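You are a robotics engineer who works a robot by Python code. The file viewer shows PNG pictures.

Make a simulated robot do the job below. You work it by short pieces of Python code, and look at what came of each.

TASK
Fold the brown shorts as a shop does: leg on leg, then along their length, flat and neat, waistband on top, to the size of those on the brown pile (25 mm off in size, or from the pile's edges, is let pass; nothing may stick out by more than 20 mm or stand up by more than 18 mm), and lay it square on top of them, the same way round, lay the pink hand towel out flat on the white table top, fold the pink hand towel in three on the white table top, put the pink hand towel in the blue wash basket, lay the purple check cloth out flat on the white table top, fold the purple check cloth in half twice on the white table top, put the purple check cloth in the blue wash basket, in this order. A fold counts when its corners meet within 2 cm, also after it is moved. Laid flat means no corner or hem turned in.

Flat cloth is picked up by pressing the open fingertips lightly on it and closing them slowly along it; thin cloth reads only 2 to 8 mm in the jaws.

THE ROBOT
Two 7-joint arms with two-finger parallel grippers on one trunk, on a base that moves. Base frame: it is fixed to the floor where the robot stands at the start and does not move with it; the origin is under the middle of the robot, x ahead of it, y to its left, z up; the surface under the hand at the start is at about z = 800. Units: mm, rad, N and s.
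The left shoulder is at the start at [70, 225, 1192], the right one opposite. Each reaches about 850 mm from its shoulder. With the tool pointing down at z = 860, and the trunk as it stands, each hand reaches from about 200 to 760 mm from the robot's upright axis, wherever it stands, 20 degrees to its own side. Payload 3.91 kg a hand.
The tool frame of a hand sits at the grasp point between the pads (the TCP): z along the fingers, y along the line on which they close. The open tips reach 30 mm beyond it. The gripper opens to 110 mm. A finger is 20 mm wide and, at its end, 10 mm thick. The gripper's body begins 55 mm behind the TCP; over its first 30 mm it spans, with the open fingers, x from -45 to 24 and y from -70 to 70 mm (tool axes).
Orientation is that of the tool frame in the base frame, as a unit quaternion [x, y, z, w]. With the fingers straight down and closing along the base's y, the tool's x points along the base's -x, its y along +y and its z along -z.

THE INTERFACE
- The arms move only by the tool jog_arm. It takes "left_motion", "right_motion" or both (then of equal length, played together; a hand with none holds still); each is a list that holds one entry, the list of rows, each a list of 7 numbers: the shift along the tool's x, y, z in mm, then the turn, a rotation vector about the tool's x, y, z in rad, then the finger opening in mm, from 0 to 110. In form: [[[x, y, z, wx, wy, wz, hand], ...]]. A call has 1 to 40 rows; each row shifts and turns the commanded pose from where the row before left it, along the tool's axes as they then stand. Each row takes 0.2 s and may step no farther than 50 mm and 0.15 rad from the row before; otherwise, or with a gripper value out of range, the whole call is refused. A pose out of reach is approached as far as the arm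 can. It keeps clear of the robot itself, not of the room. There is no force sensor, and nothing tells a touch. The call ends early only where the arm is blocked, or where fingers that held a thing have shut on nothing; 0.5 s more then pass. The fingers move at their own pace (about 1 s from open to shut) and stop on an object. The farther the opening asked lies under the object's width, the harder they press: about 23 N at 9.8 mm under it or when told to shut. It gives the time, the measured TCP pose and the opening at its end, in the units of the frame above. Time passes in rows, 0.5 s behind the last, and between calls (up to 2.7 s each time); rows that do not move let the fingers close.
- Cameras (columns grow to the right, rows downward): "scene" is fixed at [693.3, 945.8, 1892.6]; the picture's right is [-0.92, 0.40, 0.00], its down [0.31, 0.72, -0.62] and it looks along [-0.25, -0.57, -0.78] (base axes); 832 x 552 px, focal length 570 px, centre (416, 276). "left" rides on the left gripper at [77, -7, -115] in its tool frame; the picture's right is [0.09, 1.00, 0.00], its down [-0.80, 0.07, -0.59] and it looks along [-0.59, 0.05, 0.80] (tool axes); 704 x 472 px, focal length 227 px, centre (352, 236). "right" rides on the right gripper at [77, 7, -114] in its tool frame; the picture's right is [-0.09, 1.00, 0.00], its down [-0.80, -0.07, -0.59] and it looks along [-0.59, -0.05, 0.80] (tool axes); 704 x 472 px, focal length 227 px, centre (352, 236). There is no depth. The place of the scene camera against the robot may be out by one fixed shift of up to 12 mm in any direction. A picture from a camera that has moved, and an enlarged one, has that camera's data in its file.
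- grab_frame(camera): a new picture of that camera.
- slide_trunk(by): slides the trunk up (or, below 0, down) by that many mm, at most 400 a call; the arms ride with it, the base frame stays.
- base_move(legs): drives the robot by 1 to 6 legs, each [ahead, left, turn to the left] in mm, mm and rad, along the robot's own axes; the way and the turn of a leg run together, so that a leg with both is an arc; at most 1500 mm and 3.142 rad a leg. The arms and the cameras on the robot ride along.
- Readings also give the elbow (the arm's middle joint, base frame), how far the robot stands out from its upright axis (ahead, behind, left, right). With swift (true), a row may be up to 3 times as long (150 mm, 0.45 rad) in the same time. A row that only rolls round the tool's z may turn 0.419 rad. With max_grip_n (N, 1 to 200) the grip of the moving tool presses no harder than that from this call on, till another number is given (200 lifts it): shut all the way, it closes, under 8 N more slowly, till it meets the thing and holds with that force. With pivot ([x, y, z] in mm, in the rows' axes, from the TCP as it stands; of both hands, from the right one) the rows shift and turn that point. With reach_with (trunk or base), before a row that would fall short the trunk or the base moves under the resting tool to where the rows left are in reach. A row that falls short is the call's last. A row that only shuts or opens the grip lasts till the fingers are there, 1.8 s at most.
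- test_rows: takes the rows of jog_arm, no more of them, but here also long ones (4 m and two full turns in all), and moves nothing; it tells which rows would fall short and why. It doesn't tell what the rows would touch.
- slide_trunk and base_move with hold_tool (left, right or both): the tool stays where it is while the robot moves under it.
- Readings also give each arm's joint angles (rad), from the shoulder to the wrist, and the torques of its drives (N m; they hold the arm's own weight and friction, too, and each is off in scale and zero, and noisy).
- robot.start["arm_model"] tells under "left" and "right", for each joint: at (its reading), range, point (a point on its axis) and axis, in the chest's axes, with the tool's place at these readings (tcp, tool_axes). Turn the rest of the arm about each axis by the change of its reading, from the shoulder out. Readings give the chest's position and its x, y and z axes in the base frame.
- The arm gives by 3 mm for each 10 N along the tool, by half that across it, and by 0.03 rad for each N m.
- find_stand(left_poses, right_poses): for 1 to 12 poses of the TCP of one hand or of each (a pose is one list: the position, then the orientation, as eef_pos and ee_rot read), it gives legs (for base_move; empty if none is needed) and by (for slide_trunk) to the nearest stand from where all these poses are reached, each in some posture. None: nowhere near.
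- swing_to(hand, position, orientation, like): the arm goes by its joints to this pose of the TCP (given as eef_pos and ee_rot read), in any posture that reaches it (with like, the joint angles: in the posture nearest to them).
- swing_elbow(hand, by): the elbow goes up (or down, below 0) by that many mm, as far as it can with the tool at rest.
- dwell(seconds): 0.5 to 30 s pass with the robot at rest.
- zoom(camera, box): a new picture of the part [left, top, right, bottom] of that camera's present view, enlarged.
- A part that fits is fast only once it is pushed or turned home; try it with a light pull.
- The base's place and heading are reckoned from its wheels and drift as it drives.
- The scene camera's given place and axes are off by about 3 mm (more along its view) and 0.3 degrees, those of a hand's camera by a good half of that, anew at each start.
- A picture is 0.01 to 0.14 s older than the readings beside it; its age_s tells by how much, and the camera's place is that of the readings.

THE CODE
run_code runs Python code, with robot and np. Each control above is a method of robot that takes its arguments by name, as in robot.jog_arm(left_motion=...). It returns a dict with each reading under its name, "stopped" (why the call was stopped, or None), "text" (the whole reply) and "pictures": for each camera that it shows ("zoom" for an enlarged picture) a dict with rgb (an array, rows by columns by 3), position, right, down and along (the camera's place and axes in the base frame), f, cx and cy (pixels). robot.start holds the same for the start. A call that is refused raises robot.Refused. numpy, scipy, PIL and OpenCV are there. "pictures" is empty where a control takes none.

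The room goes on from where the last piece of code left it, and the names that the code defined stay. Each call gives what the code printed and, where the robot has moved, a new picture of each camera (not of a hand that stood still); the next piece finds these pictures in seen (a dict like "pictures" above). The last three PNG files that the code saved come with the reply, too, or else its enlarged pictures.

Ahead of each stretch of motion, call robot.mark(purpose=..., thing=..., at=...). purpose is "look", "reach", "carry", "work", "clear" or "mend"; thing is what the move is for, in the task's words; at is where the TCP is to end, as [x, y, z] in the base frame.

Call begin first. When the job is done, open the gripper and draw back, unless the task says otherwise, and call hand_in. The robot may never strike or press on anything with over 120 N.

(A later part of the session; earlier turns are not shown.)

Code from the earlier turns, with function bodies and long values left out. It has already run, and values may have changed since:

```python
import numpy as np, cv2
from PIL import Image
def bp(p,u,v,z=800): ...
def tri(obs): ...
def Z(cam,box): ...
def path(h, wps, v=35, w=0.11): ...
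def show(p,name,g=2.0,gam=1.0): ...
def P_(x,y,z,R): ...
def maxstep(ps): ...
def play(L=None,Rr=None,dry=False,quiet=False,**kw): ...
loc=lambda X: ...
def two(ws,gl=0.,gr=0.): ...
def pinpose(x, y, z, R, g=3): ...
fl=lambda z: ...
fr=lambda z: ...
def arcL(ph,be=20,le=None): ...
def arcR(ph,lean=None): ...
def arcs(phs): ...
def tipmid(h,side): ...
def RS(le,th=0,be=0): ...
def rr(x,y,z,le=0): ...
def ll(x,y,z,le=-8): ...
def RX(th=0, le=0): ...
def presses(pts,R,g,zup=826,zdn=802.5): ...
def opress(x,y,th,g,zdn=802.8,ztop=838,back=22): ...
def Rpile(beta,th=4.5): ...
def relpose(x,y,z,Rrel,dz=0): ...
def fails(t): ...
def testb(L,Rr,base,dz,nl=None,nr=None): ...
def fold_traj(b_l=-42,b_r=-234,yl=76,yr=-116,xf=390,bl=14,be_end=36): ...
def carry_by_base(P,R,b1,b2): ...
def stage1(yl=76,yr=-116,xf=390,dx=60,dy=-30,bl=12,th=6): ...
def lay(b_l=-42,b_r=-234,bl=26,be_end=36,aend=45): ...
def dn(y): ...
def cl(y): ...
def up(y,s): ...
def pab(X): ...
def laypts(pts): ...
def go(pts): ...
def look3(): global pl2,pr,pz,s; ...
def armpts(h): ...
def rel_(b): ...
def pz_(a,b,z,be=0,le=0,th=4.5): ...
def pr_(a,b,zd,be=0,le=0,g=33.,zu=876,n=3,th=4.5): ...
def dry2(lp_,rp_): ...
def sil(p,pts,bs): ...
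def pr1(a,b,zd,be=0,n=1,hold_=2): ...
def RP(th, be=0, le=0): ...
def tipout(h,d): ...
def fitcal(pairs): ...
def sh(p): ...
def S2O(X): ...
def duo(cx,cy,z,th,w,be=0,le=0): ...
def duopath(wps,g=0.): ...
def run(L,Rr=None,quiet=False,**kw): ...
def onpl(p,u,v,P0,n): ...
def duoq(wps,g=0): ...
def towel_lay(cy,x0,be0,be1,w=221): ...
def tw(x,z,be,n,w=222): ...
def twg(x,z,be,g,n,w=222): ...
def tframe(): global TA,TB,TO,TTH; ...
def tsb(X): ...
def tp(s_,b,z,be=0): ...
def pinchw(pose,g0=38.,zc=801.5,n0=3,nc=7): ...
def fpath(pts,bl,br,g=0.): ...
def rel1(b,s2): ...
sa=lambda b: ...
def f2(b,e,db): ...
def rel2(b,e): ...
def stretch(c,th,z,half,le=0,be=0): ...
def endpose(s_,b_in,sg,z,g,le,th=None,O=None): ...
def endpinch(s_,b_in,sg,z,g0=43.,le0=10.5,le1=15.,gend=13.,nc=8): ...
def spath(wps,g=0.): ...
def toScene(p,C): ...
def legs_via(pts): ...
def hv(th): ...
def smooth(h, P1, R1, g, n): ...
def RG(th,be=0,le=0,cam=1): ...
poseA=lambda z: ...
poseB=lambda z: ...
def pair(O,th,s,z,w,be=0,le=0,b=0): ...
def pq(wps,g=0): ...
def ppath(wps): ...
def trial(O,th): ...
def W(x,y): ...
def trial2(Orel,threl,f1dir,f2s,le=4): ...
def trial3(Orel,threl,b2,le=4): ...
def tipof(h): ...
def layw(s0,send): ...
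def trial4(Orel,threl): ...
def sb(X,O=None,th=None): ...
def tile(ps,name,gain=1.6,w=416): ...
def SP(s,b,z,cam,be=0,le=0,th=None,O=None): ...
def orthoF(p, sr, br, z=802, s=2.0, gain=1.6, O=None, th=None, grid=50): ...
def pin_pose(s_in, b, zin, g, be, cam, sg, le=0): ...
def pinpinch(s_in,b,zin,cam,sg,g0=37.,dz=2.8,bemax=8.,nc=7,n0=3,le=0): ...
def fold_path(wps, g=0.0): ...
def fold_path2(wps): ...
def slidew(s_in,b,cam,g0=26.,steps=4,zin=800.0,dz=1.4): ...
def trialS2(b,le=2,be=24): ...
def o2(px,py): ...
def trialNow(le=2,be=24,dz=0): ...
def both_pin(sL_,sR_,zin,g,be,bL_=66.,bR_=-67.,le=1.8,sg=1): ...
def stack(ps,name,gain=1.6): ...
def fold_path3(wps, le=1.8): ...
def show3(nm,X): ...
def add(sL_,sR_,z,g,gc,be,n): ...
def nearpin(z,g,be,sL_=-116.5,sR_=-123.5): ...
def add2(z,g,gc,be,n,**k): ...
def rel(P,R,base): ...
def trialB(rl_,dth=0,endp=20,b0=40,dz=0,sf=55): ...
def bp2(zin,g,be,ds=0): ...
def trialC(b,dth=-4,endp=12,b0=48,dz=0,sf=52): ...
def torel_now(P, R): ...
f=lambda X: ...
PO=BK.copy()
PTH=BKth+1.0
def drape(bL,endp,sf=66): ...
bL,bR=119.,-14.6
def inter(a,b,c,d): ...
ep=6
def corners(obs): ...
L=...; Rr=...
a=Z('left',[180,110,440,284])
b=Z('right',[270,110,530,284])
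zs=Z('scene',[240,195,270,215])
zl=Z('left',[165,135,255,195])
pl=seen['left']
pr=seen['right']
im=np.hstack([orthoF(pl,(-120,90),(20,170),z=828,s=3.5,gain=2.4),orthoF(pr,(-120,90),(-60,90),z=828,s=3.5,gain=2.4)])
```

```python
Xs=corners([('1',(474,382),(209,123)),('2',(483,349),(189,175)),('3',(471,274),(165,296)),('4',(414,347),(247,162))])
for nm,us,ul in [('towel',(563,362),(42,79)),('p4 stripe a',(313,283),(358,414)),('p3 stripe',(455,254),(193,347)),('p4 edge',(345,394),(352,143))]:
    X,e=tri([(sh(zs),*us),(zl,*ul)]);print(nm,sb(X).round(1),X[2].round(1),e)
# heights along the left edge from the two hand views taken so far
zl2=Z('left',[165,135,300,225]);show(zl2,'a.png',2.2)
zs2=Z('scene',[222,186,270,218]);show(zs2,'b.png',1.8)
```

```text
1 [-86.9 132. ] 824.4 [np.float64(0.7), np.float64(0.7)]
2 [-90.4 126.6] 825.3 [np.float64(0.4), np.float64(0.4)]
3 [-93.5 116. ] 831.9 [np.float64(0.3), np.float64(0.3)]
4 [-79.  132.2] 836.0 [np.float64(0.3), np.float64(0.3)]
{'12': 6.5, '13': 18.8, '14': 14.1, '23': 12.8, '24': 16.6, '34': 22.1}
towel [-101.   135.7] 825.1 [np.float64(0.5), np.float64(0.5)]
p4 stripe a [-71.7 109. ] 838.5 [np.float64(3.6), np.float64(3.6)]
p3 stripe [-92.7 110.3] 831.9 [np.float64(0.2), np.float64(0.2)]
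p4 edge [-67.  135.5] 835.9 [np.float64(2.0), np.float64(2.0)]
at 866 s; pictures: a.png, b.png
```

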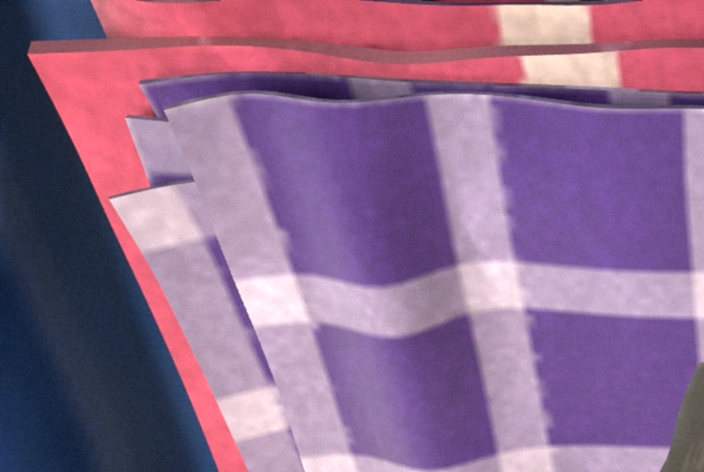

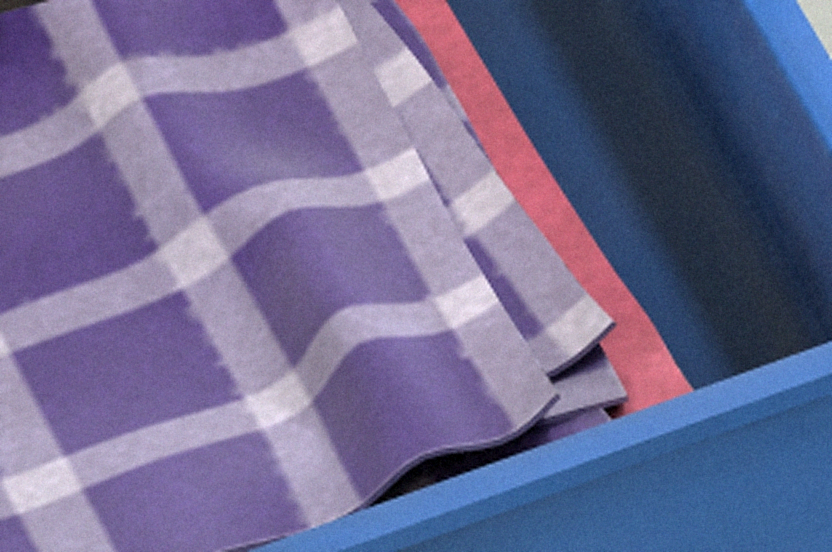

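```python
def pp(s_in,b_in,zin,g,psi,be=0,le=0):
    # left hand; near finger's inner face centre at (s_in,b_in), its tip at zin
    R=RG(PTH+psi,be,le,1);y=R[:,1]*np.sign(R[:2,1]@hv(PTH+psi))
    p=PO+s_in*hv(PTH)+b_in*hv(PTH+90)
    return P_(*(np.array([p[0],p[1],zin])+y*g/2),R)
PSI=25.
L=path('left',[(*pp(-70,109,866,27,21,0,0),27,4),(*pp(-85,106,850,27,PSI,-2,0),27,1),(*pp(-86,106,841,27,PSI,-2,0),27,1)])
print(maxstep(L),play(L,None,dry=True))
robot.mark(purpose='mend',thing='purple check cloth',at=[float(v) for v in L[-1][0]])
r=run(L,None)
zl=Z('left',[270,130,440,244]);show(zl,'a.png',2.2)
zs=Z('scene',[228,180,282,216]);show(zs,'b.png',1.8)
```

```text
(np.float64(0.095), np.float64(23.9)) every row is in reach
t 868.4 stopped: None base [134.4 -98.8 -14.8] chest z 1237.4
  left tip [ 644.8 -257.9  840.9] g 26.6 elb [542.0, 3.0, 1219.0] q [1.529, -0.016, -1.892, 1.033, -1.262, 0.155, 1.822]
  right tip [ 765.8 -377.   880.6] g 33.5 elb [439.0, -396.0, 1239.0] q [1.616, 0.003, -2.218, 0.583, -1.082, 0.545, 0.424]
    left err [-0.3 -0.   0.4] [ 0.2  0.  -0. ]
at 868 s; pictures: scene, left, a.png, b.png
```

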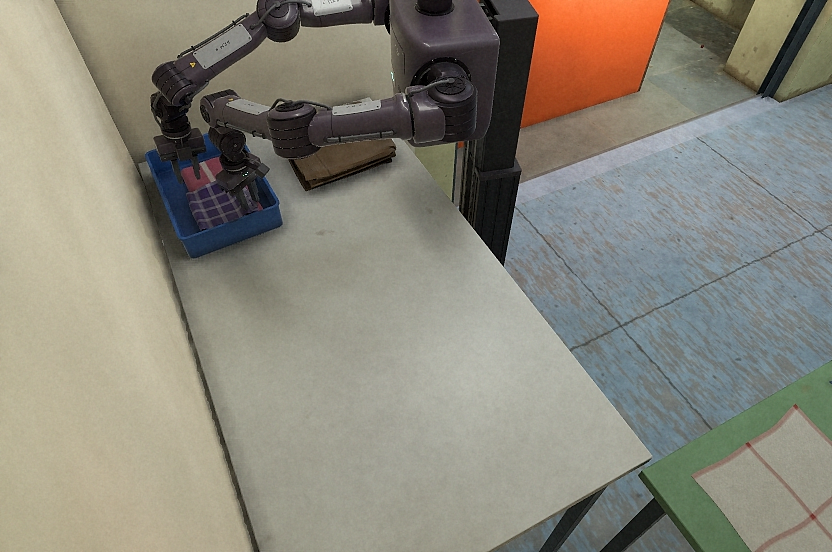

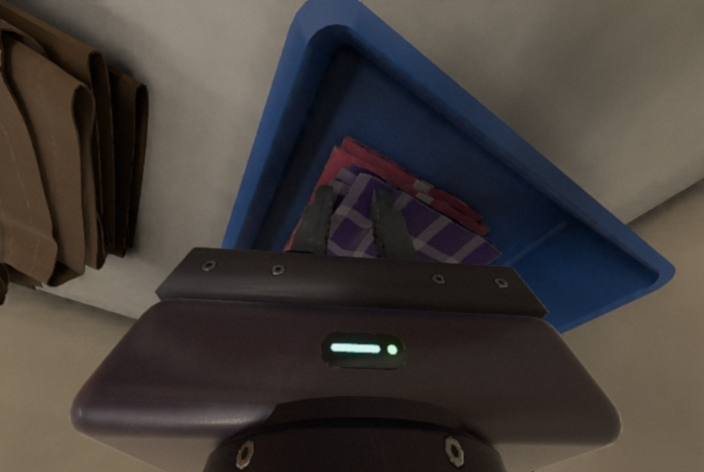

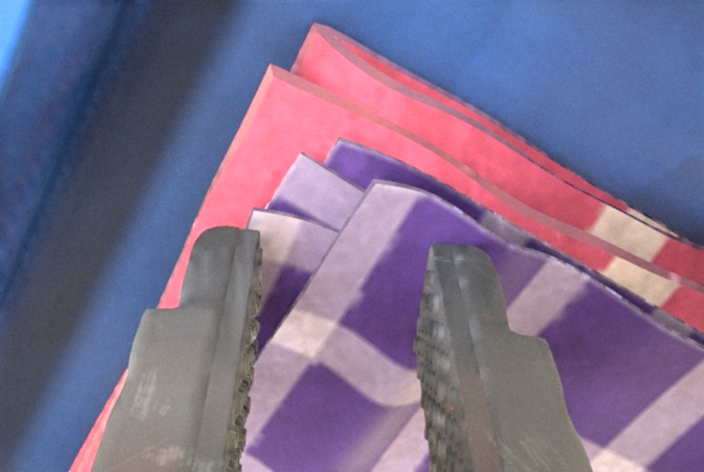

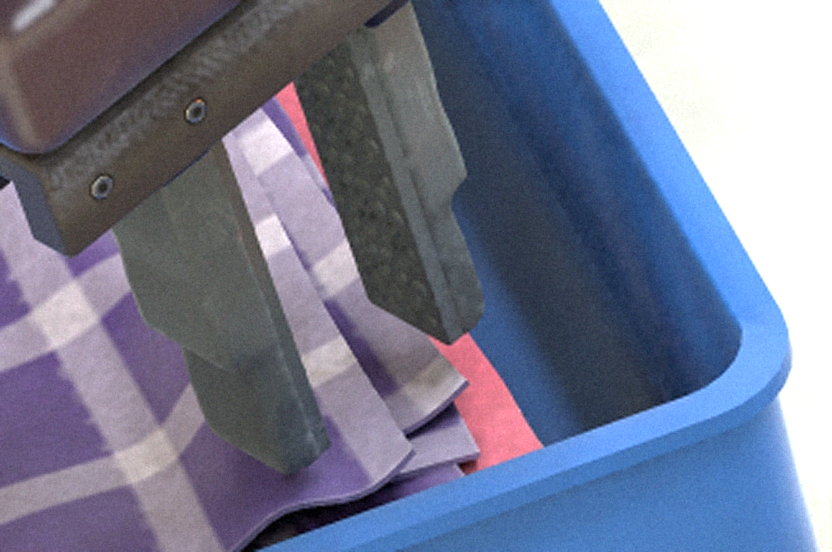

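```python
Xs=corners([('1',(470,485),(338,139)),('2',(479,454),(302,154)),('3',(467,381),(252,209)),('4',(412,450),(374,181))])
for nm,us,ul in [('near finger inner-left',(448,343),(260,232)),('far finger inner-left',(329,444),(430,248)),('towel',(552,465),(271,66))]:
    X,e=tri([(sh(zs),*us),(zl,*ul)]);print(nm,sb(X).round(1),X[2].round(1),e)
print('near inner-right',sb(bp(sh(zs),368,299,841.5)).round(1),'inner-left',sb(bp(sh(zs),448,343,841.5)).round(1),'outer-left',sb(bp(sh(zs),483,315,841.5)).round(1))
print('p3 edge',[sb(bp(sh(zs),*uv,831.5)).round(1) for uv in [(467,381),(420,330),(352,240)]])
print('p4 edge',[sb(bp(sh(zs),*uv,835)).round(1) for uv in [(412,450),(355,355),(290,240)]])
print('L: p4 edge',[sb(bp(zl,*uv,835)).round(1) for uv in [(374,181),(295,308),(255,362)]],'finger',sb(bp(zl,260,232,841.5)).round(1))
```

```text
1 [-86.7 130.4] 822.3 [np.float64(0.3), np.float64(0.3)]
2 [-90.7 125. ] 823.1 [np.float64(0.6), np.float64(0.6)]
3 [-94.1 114. ] 829.5 [np.float64(0.8), np.float64(0.8)]
4 [-79.3 131. ] 834.6 [np.float64(0.7), np.float64(0.7)]
{'12': 6.8, '13': 19.5, '14': 14.4, '23': 13.2, '24': 17.2, '34': 23.1}
near finger inner-left [-92.4 116. ] 841.1 [np.float64(0.6), np.float64(0.6)]
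far finger inner-left [-66.4 127.5] 839.3 [np.float64(0.3), np.float64(0.3)]
towel [-101.5  135.8] 824.8 [np.float64(1.5), np.float64(1.5)]
near inner-right [-83.5  98.9] inner-left [-91.8 116.1] outer-left [-99.4 112.4]
p3 edge [array([-93.1, 115.7]), array([-90.3,  99.6]), array([-87.5,  72.1])]
p4 edge [array([-78.7, 130.9]), array([-77.9, 103.9]), array([-77.5,  70.8])]
L: p4 edge [array([-80. , 131.4]), array([-80. , 103.7]), array([-81.1,  89.7])] finger [-93.  116.5]
at 868 s; pictures: none, as the robot has not moved
```

```python
PSI=18.
L=path('left',[(*pp(-84.6,104.5,836,27,PSI,-2,0),27,1),(*pp(-84.6,104.5,829,27,PSI,-2,0),27,1),(*pp(-84.6,104.5,824,27,PSI,-2,0),27,1)])
robot.mark(purpose='mend',thing='purple check cloth',at=[float(v) for v in L[-1][0]])
r=run(L,None)
zl=Z('left',[290,145,420,232]);show(zl,'a.png',2.2)
zs=Z('scene',[228,183,282,219]);show(zs,'b.png',1.8)
```

```text
t 869.3 stopped: None base [134.4 -98.8 -14.8] chest z 1237.4
  left tip [ 647.4 -260.5  824. ] g 26.6 elb [537.0, -8.0, 1211.0] q [1.506, -0.056, -1.936, 0.963, -1.23, 0.182, 1.688]
  right tip [ 765.8 -376.7  880.7] g 33.5 elb [439.0, -396.0, 1239.0] q [1.616, 0.003, -2.218, 0.583, -1.082, 0.545, 0.424]
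    left err [0.3 0.3 0.5] [0.2 0.2 0.2]
at 869 s; pictures: scene, left, a.png, b.png
```

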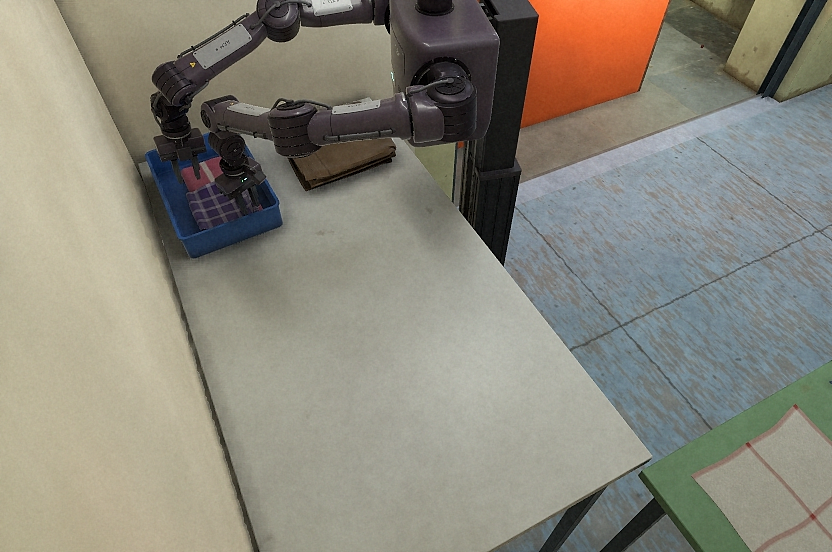

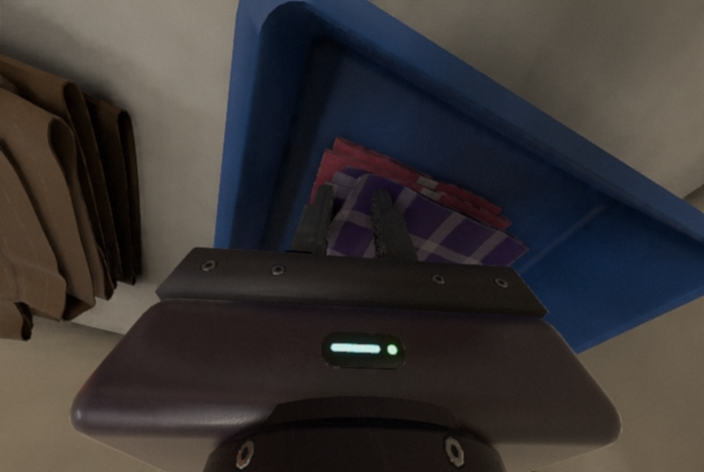

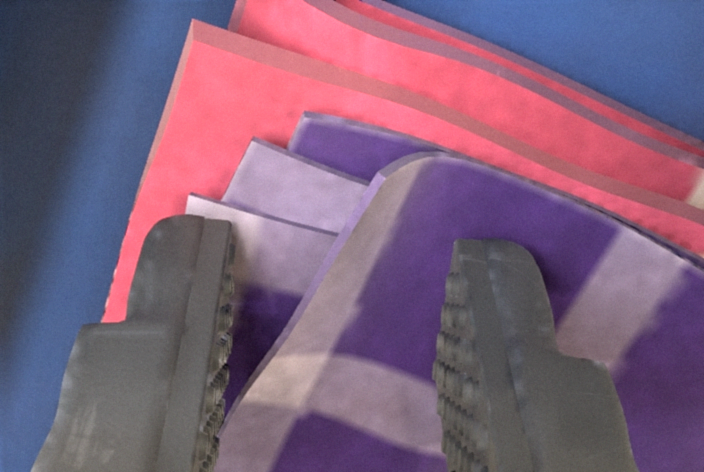

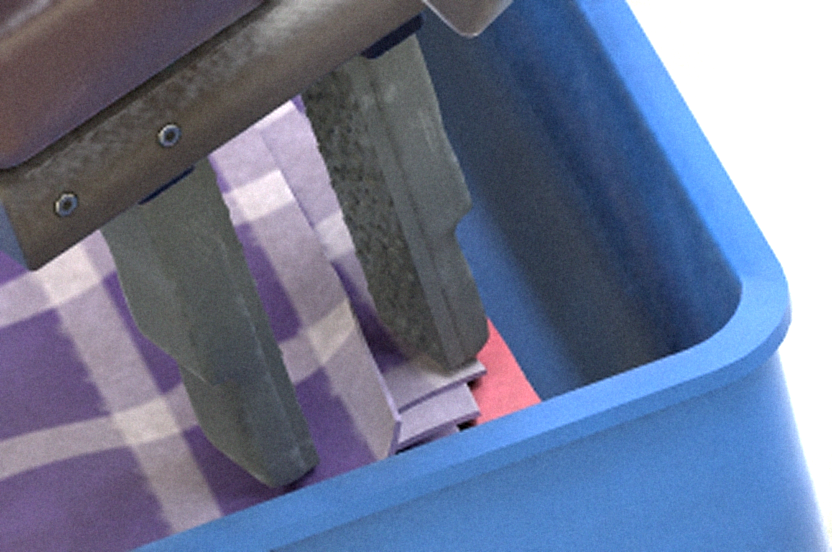

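```python
def stk():
    global zl,zs
    zl=Z('left',[290,145,420,232]);show(zl,'a.png',2.2)
    zs=Z('scene',[228,183,282,219]);show(zs,'b.png',1.8)
def lc(d,z=822):
    print({k:sb(bp(zl,*uv,z if len(uv)==2 else 0)).round(1).tolist() for k,uv in d.items()})
lc({'1':(304,112),'2':(253,138),'3':(188,193),'t':(193,19)},821)
L=path('left',[(*pp(-84.6,104.5,823.2,27,PSI,-2,0),23.9,1),(*pp(-84.4,106.5,823.2,23.9,PSI,-2.2,0),20.8,1),(*pp(-84.2,108.5,823.2,20.8,PSI,-2.5,0),20.8,1),(*pp(-84.2,108.5,823.2,20.8,PSI,-2.5,0),20.8,1)])
r=run(L,None);stk()
```

```text
{'1': [-86.5, 131.3], '2': [-91.1, 125.7], '3': [-96.2, 115.6], 't': [-102.7, 136.2]}
t 870.7 stopped: None base [134.4 -98.8 -14.8] chest z 1237.4
  left tip [ 644.8 -258.7  823.6] g 20.9 elb [539.0, -3.0, 1211.0] q [1.504, -0.037, -1.927, 0.991, -1.227, 0.173, 1.695]
  right tip [ 765.7 -376.8  880.7] g 33.5 elb [439.0, -396.0, 1239.0] q [1.616, 0.003, -2.218, 0.583, -1.082, 0.545, 0.424]
    left err [ 0.2 -0.7  0.9] [-0.1 -0.1  0.2]
at 871 s; pictures: scene, left, a.png, b.png
```

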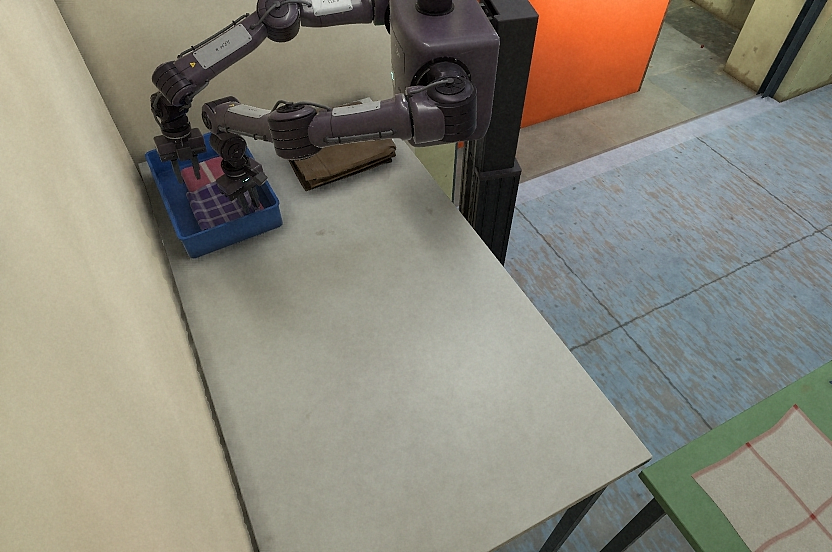

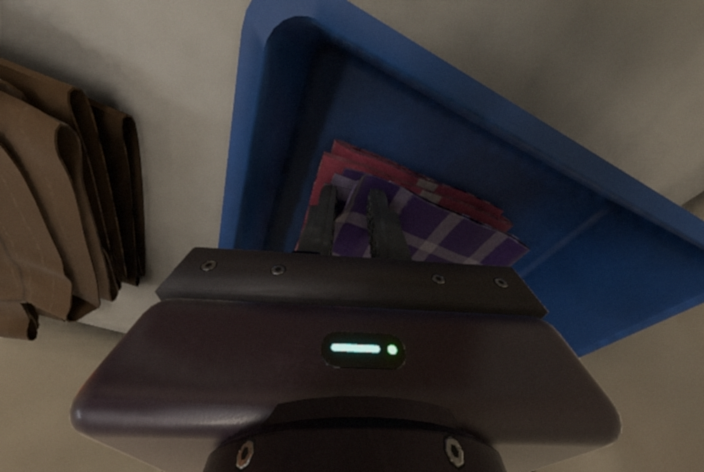

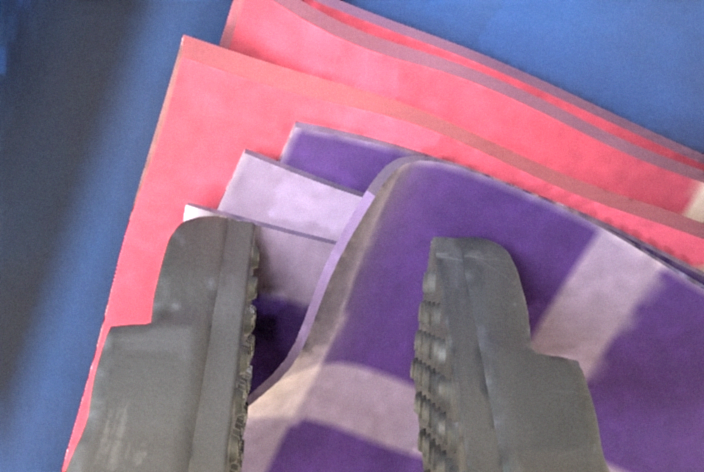

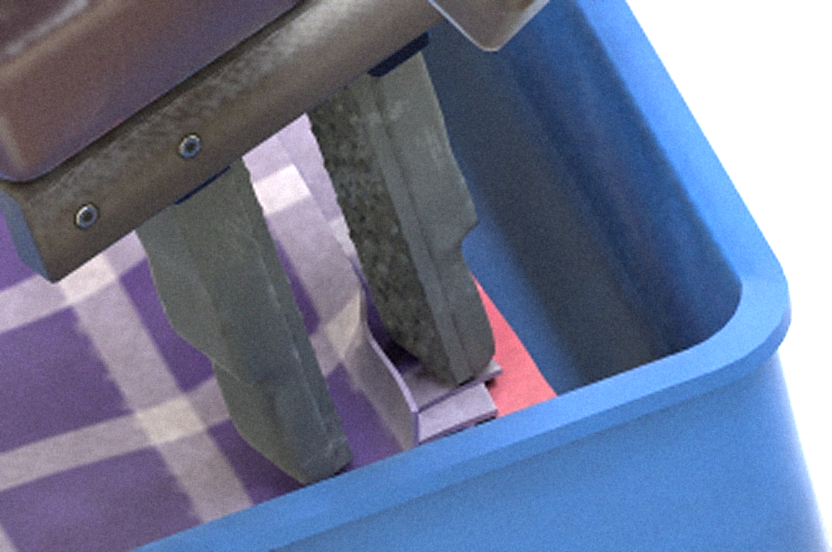

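```python
lc({'1':(294,124),'2':(246,150),'3':(186,205),'t':(184,36)},821)
Xs=corners([('2',(497,410),(246,150)),('3',(502,370),(186,205)),('4',(417,412),(368,188))])
zz=Z('left',[230,100,560,320]);show(zz,'a.png',2.2)
zr=Z('right',[300,110,560,284]);show(zr,'b.png',2.2)
```

```text
{'1': [-89.6, 131.6], '2': [-93.9, 126.0], '3': [-98.4, 116.1], 't': [-105.5, 136.0]}
2 [-93.4 126.5] 822.7 [np.float64(0.6), np.float64(0.6)]
3 [-97.8 115.9] 821.2 [np.float64(0.6), np.float64(0.6)]
4 [-79.4 132.5] 834.0 [np.float64(0.5), np.float64(0.5)]
{'23': 11.5, '24': 18.9, '34': 27.8}
at 871 s; pictures: a.png, b.png
```

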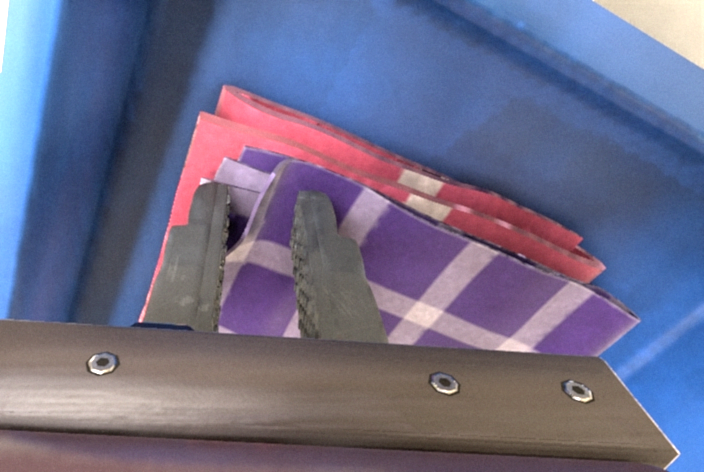

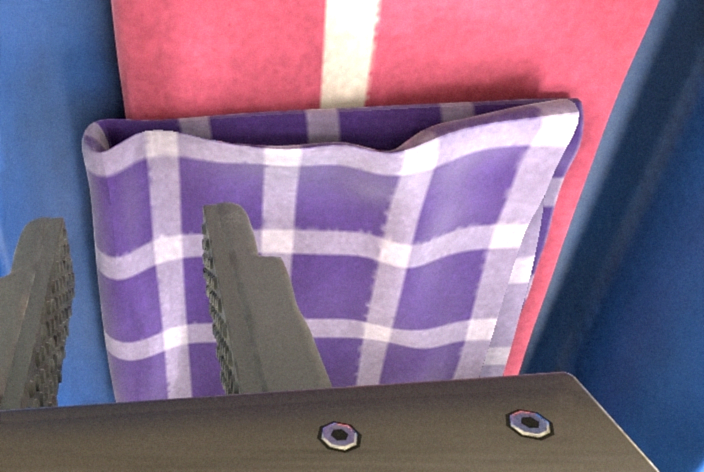

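```python
L=path('left',[(*pp(-84.2,108.5,822.5,20.8,PSI,5,1),20.8,1),(*pp(-84.2,108.5,820,20.8,PSI,12,2),20.8,2),(*pp(-83.7,111.5,820,20.8,PSI,12,2),20.8,1),(*pp(-83.2,114.5,820,20.8,PSI,12,2),20.8,1)])
print(maxstep(L))
r=run(L,None);stk()
```

```text
(np.float64(0.062), np.float64(3.0))
t 872.2 stopped: None base [134.4 -98.8 -14.8] chest z 1237.7
  left tip [ 644.5 -252.7  823.4] g 20.9 elb [532.0, -23.0, 1223.0] q [1.552, -0.11, -2.018, 1.107, -1.251, -0.019, 1.874]
  right tip [ 765.6 -377.1  880.6] g 33.5 elb [439.0, -395.0, 1239.0] q [1.616, 0.003, -2.22, 0.581, -1.08, 0.546, 0.424]
    left err [-0.6 -0.5  1.2] [-0.2 -0.1  0.1]
at 872 s; pictures: scene, left, a.png, b.png
```

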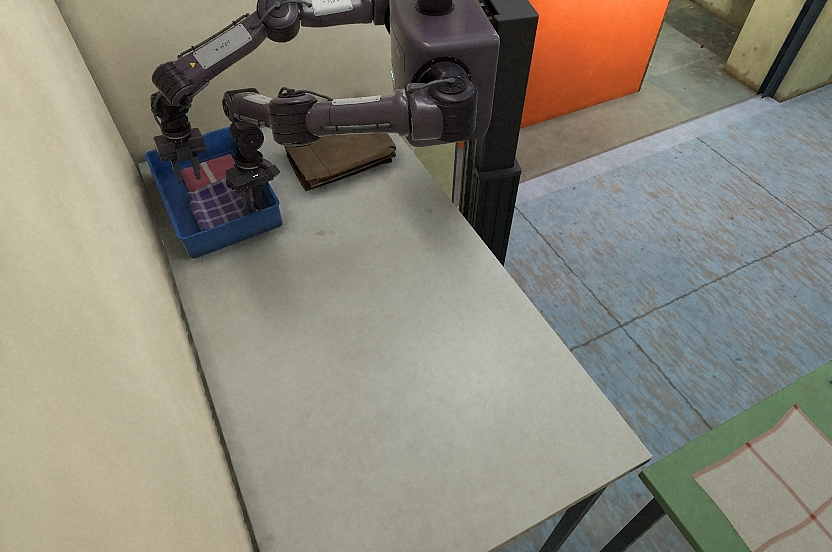

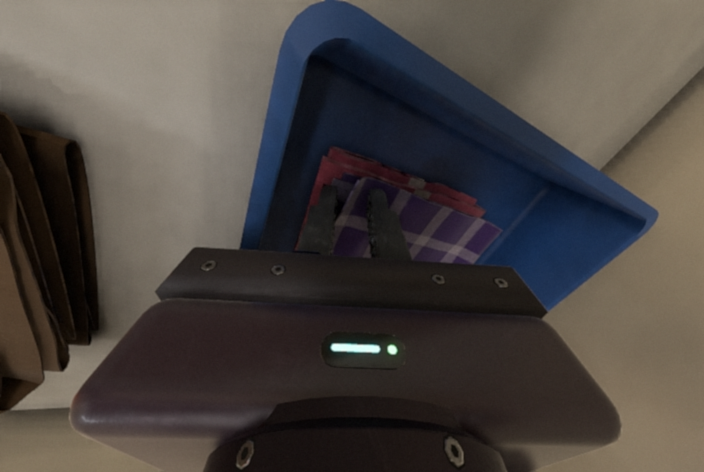

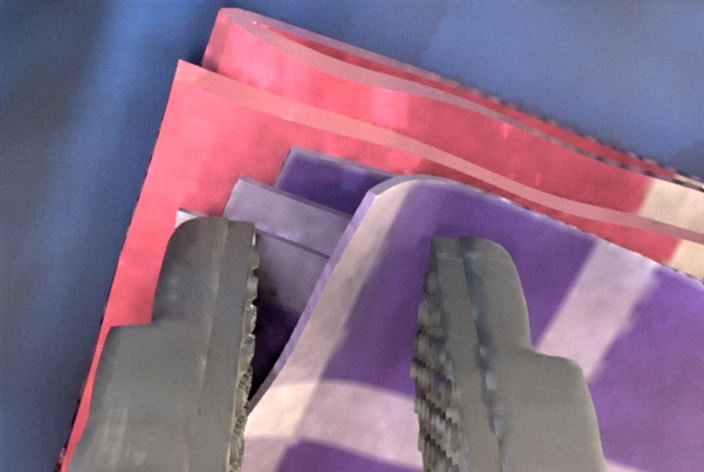

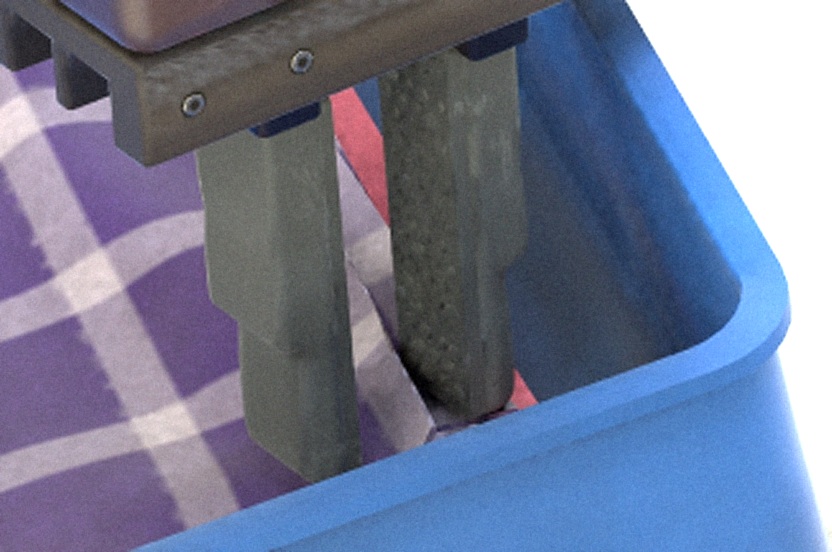

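```python
for z_ in (817,820): lc({'1':(290,148),'2':(240,177),'3':(178,210),'t':(179,60),'tl':(222,9)},z_)
lc({'4':(372,192)},830);lc({'4':(372,192)},833)
```

```text
{'1': [-86.9, 134.4], '2': [-91.7, 128.8], '3': [-97.8, 122.2], 't': [-103.6, 140.1], 'tl': [-100.7, 147.3]}
{'1': [-87.9, 135.2], '2': [-92.5, 129.7], '3': [-98.5, 123.3], 't': [-104.2, 140.8], 'tl': [-101.4, 147.9]}
{'4': [-79.4, 136.0]}
{'4': [-80.6, 136.9]}
at 872 s; pictures: none, as the robot has not moved
```

```python
PSI=12.
L=path('left',[(*pp(-83.2,114.5,828,20.8,18,11,2),20.8,1),(*pp(-84.5,114,835,20.8,16,8,1),24,1),(*pp(-88,112.5,836,24,PSI,5,0),24,1)])
r=run(L,None);stk()
```

```text
t 873.3 stopped: None base [134.4 -98.8 -14.8] chest z 1237.7
  left tip [ 642.1 -254.6  837.8] g 23.8 elb [542.0, 1.0, 1231.0] q [1.576, -0.024, -1.969, 1.154, -1.215, 0.075, 1.728]
  right tip [ 765.8 -376.8  880.6] g 33.5 elb [439.0, -396.0, 1239.0] q [1.616, 0.003, -2.218, 0.581, -1.082, 0.545, 0.424]
    left err [-0.1  0.2  0.8] [-0.1  0.2  0. ]
at 873 s; pictures: scene, left, a.png, b.png
```

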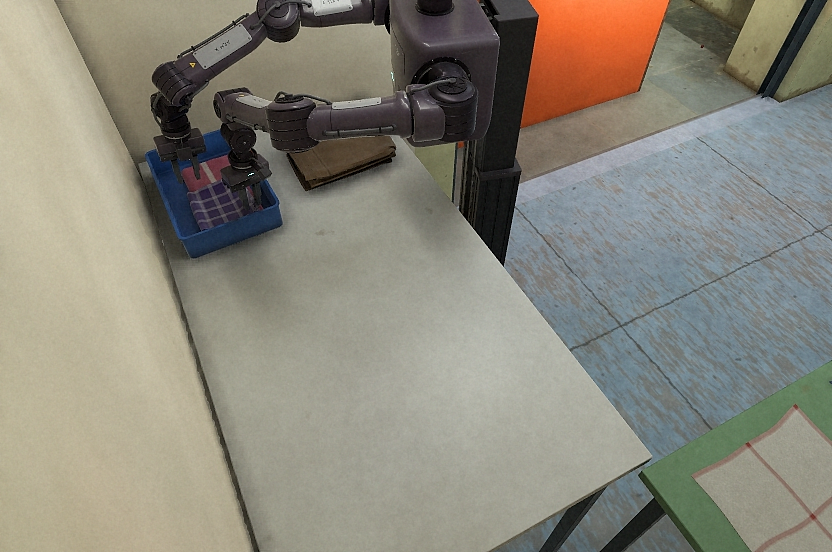

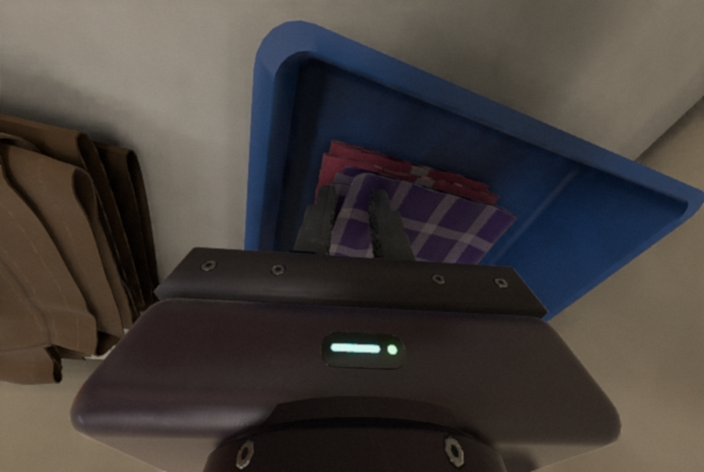

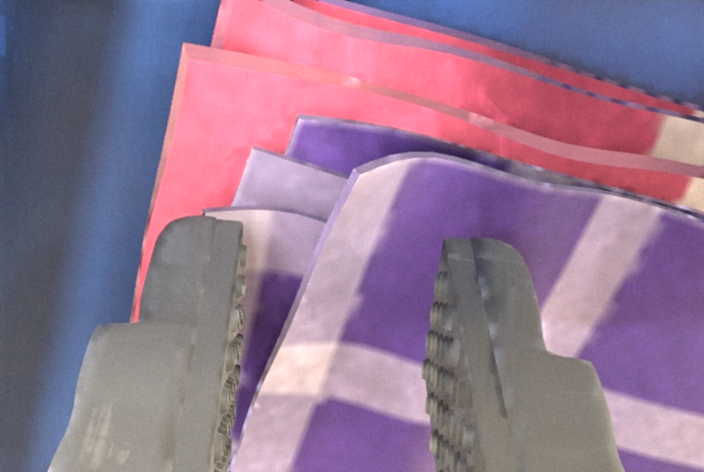

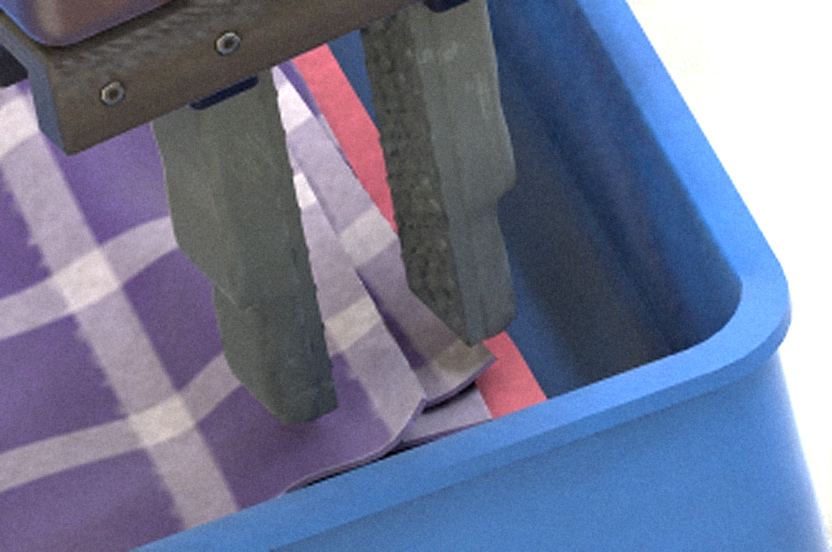

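```python
Xs=corners([('3',(497,357),(202,211)),('4',(425,399),(354,171))])
lc({'1':(298,117),'2':(252,148),'t':(183,45)},823)
print('near finger',sb(bp(sh(zs),471,344,836.8)).round(1),sb(bp(sh(zs),407,286,836.8)).round(1))
print('p3 edge',[sb(bp(sh(zs),*uv,830)).round(1) for uv in [(497,357),(400,243)]])
print('p4 edge',[sb(bp(sh(zs),*uv,833)).round(1) for uv in [(425,399),(380,315),(325,215)]])
```

```text
3 [-96.6 120.8] 828.9 [np.float64(0.4), np.float64(0.4)]
4 [-80.8 134.8] 838.3 [np.float64(0.4), np.float64(0.4)]
{'34': 23.0}
{'1': [-87.3, 134.5], '2': [-92.0, 128.9], 't': [-103.8, 139.6]}
near finger [-92.1 123.9] [-87.3 104.8]
p3 edge [array([-96.1, 121.7]), array([-90.9,  86.4])]
p4 edge [array([-81.3, 128.7]), array([-81.4, 105.2]), array([-81.4,  76.6])]
at 873 s; pictures: none, as the robot has not moved
```

```python
def pw(g,zin=819.3,dz=3.3,s_in=-89.8,b_in=111.): return pp(s_in,b_in,zin,g,PSI,min(12,np.rad2deg(np.arcsin(dz/g))),1)
L=path('left',[(*pw(24,827),24,1),(*pw(24,821.5),24,1),(*pw(24),24,1),(*pw(24),20.9,1),(*pw(20.9),17.8,1),(*pw(17.8),17.8,1),(*pw(17.8),17.8,1)])
r=run(L,None);stk()
```

```text
t 875.8 stopped: None base [134.4 -98.8 -14.8] chest z 1237.7
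  left tip [ 637.1 -257.2  821.5] g 18.0 elb [535.0, -14.0, 1224.0] q [1.552, -0.079, -2.005, 1.159, -1.218, -0.028, 1.792]
  right tip [ 765.7 -377.   880.7] g 33.5 elb [439.0, -395.0, 1239.0] q [1.616, 0.003, -2.22, 0.581, -1.08, 0.546, 0.424]
    left err [-0.3  0.2  0.6] [-0.1  0.3  0.2]
at 876 s; pictures: scene, left, a.png, b.png
```

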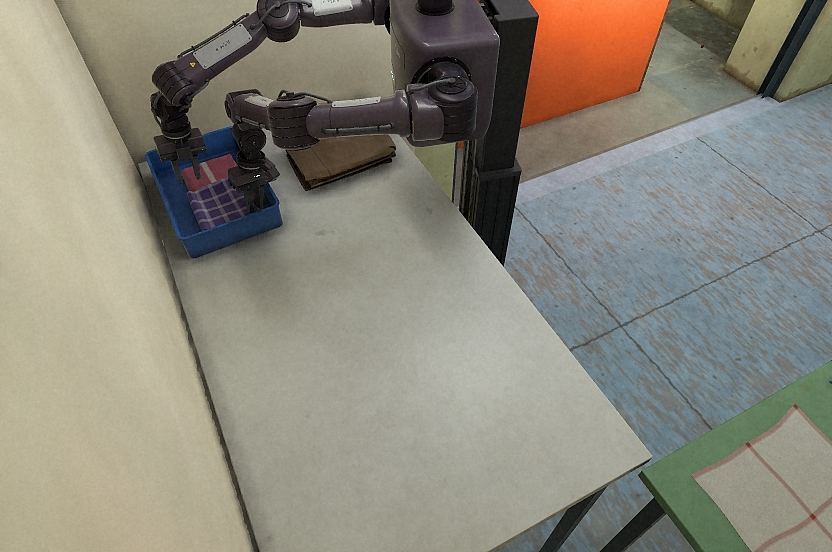

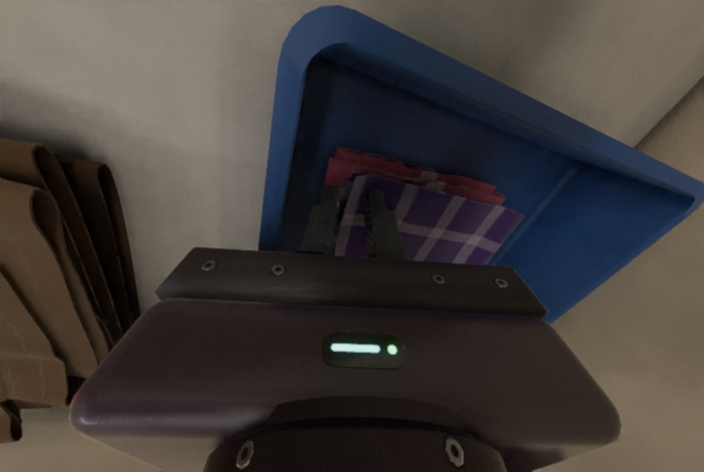

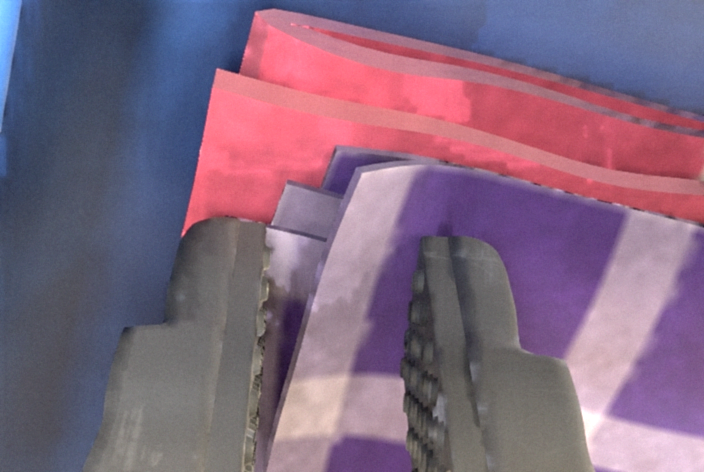

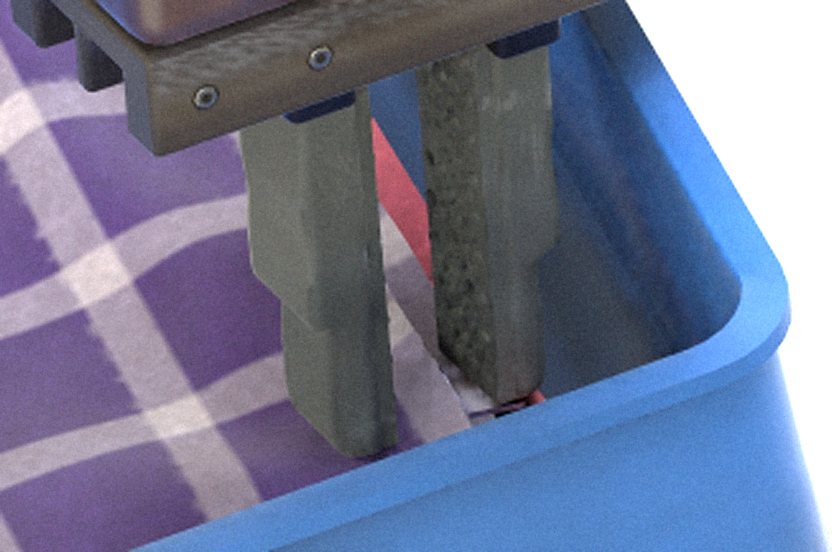

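```python
for z_ in (817,820): lc({'1':(336,148),'2':(287,182),'3edge':(270,228),'t':(217,69)},z_)
for z_ in (824,828): lc({'4':(357,168),'4edge':(272,440)},z_)
print(sb(bp(zl,266,226,820)),sb(bp(zl,421,238,823)))
```

```text
{'1': [-87.9, 133.3], '2': [-92.8, 127.6], '3edge': [-93.3, 121.1], 't': [-104.8, 139.2]}
{'1': [-88.8, 134.2], '2': [-93.6, 128.6], '3edge': [-94.1, 122.3], 't': [-105.3, 140.0]}
{'4': [-86.7, 133.7], '4edge': [-86.5, 93.6]}
{'4': [-88.0, 135.0], '4edge': [-87.8, 96.1]}
[-94.62 122.43] [-75.38 126.34]
at 876 s; pictures: none, as the robot has not moved
```

```python
L=path('left',[(*pw(17.8),13.4,1),(*pw(13.4,819.6),13.4,1),(*pw(13.4,819.6),13.4,2)])
r=run(L,None);stk()
show(zl,'c.png',2.2)
zl_p=zl
P0,R0=pw(13.4,819.6)
L=path('left',[(P0+[0,0,6],R0,13.4,1),(P0+[0,0,24],R0,13.4,1)])
r=run(L,None);stk()
```

```text
t 877.6 stopped: None base [134.4 -98.8 -14.8] chest z 1237.7
  left tip [ 634.6 -257.6  822.1] g 14.0 elb [535.0, -16.0, 1224.0] q [1.553, -0.086, -2.007, 1.178, -1.225, -0.056, 1.817]
  right tip [ 765.6 -377.   880.7] g 33.5 elb [439.0, -395.0, 1239.0] q [1.616, 0.003, -2.22, 0.581, -1.08, 0.546, 0.424]
    left err [-0.8  0.3  1.2] [-0.   0.2  0.2]
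t 878.5 stopped: None base [134.4 -98.8 -14.8] chest z 1237.7
  left tip [ 635.7 -257.6  845.7] g 13.0 elb [537.0, -11.0, 1237.0] q [1.593, -0.068, -1.972, 1.213, -1.265, -0.04, 1.824]
  right tip [ 765.8 -377.2  880.6] g 33.5 elb [439.0, -395.0, 1239.0] q [1.616, 0.003, -2.22, 0.581, -1.08, 0.546, 0.424]
    left err [0.3 0.3 0.8] [-0.   0.2  0.2]
at 879 s; pictures: scene, left, c.png, a.png, b.png
```

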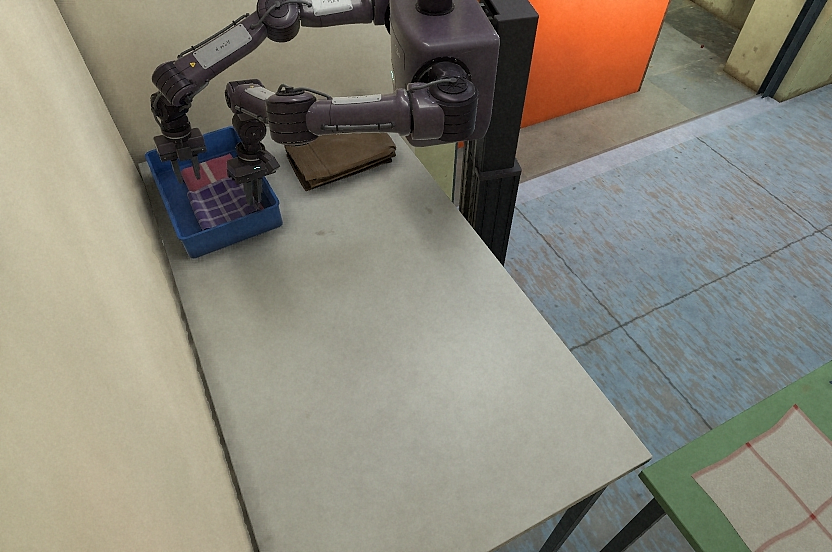

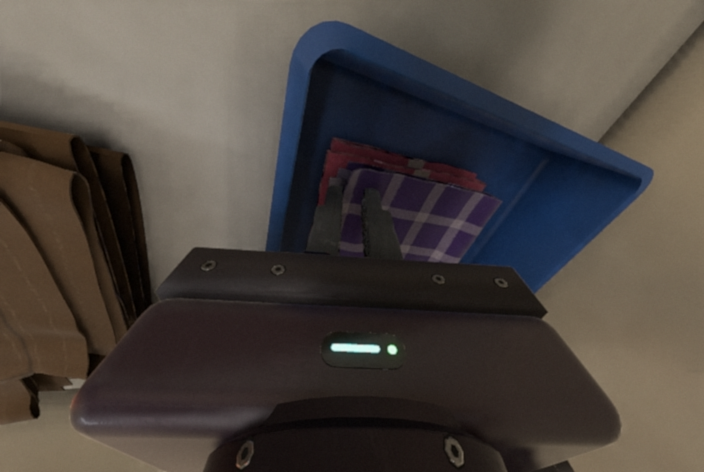

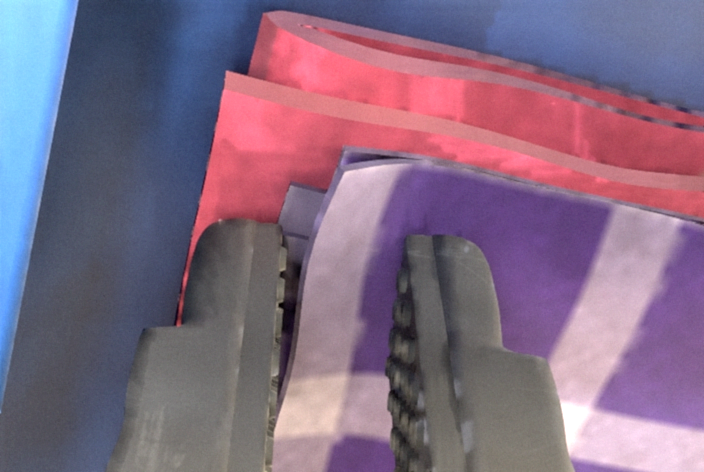

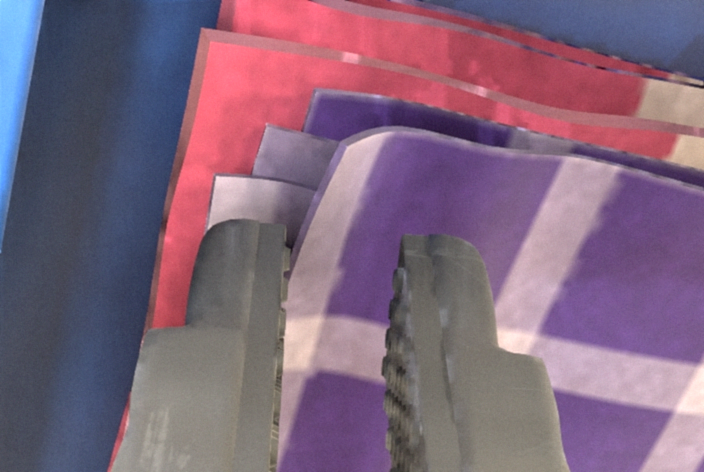

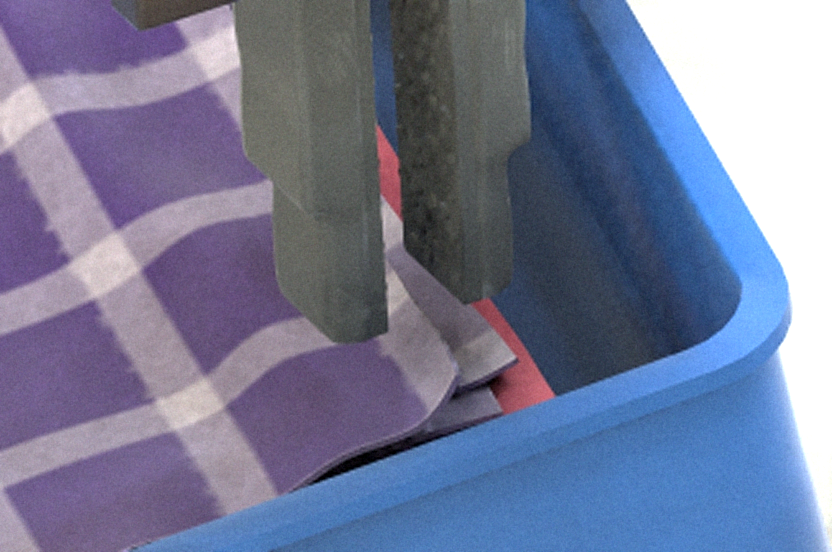

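```python
zs3=Z('scene',[246,200,267,214]);show(zs3,'a.png',1.8)
zl3=Z('left',[320,155,370,188]);show(zl3,'b.png',2.4)
Xs=corners([('2',(503,414),(267,124)),('3',(517,360),(214,175)),('4',(457,369),(342,143))])
lc({'1':(315,89),'t':(201,29)},823)
```

```text
2 [-93.7 128.1] 822.8 [np.float64(0.4), np.float64(0.4)]
3 [-99.8 120.7] 826.4 [np.float64(0.5), np.float64(0.5)]
4 [-87.9 133.1] 840.4 [np.float64(0.7), np.float64(0.7)]
{'23': 10.3, '24': 19.2, '34': 22.2}
{'1': [-89.0, 134.6], 't': [-106.0, 138.6]}
at 879 s; pictures: a.png, b.png
```

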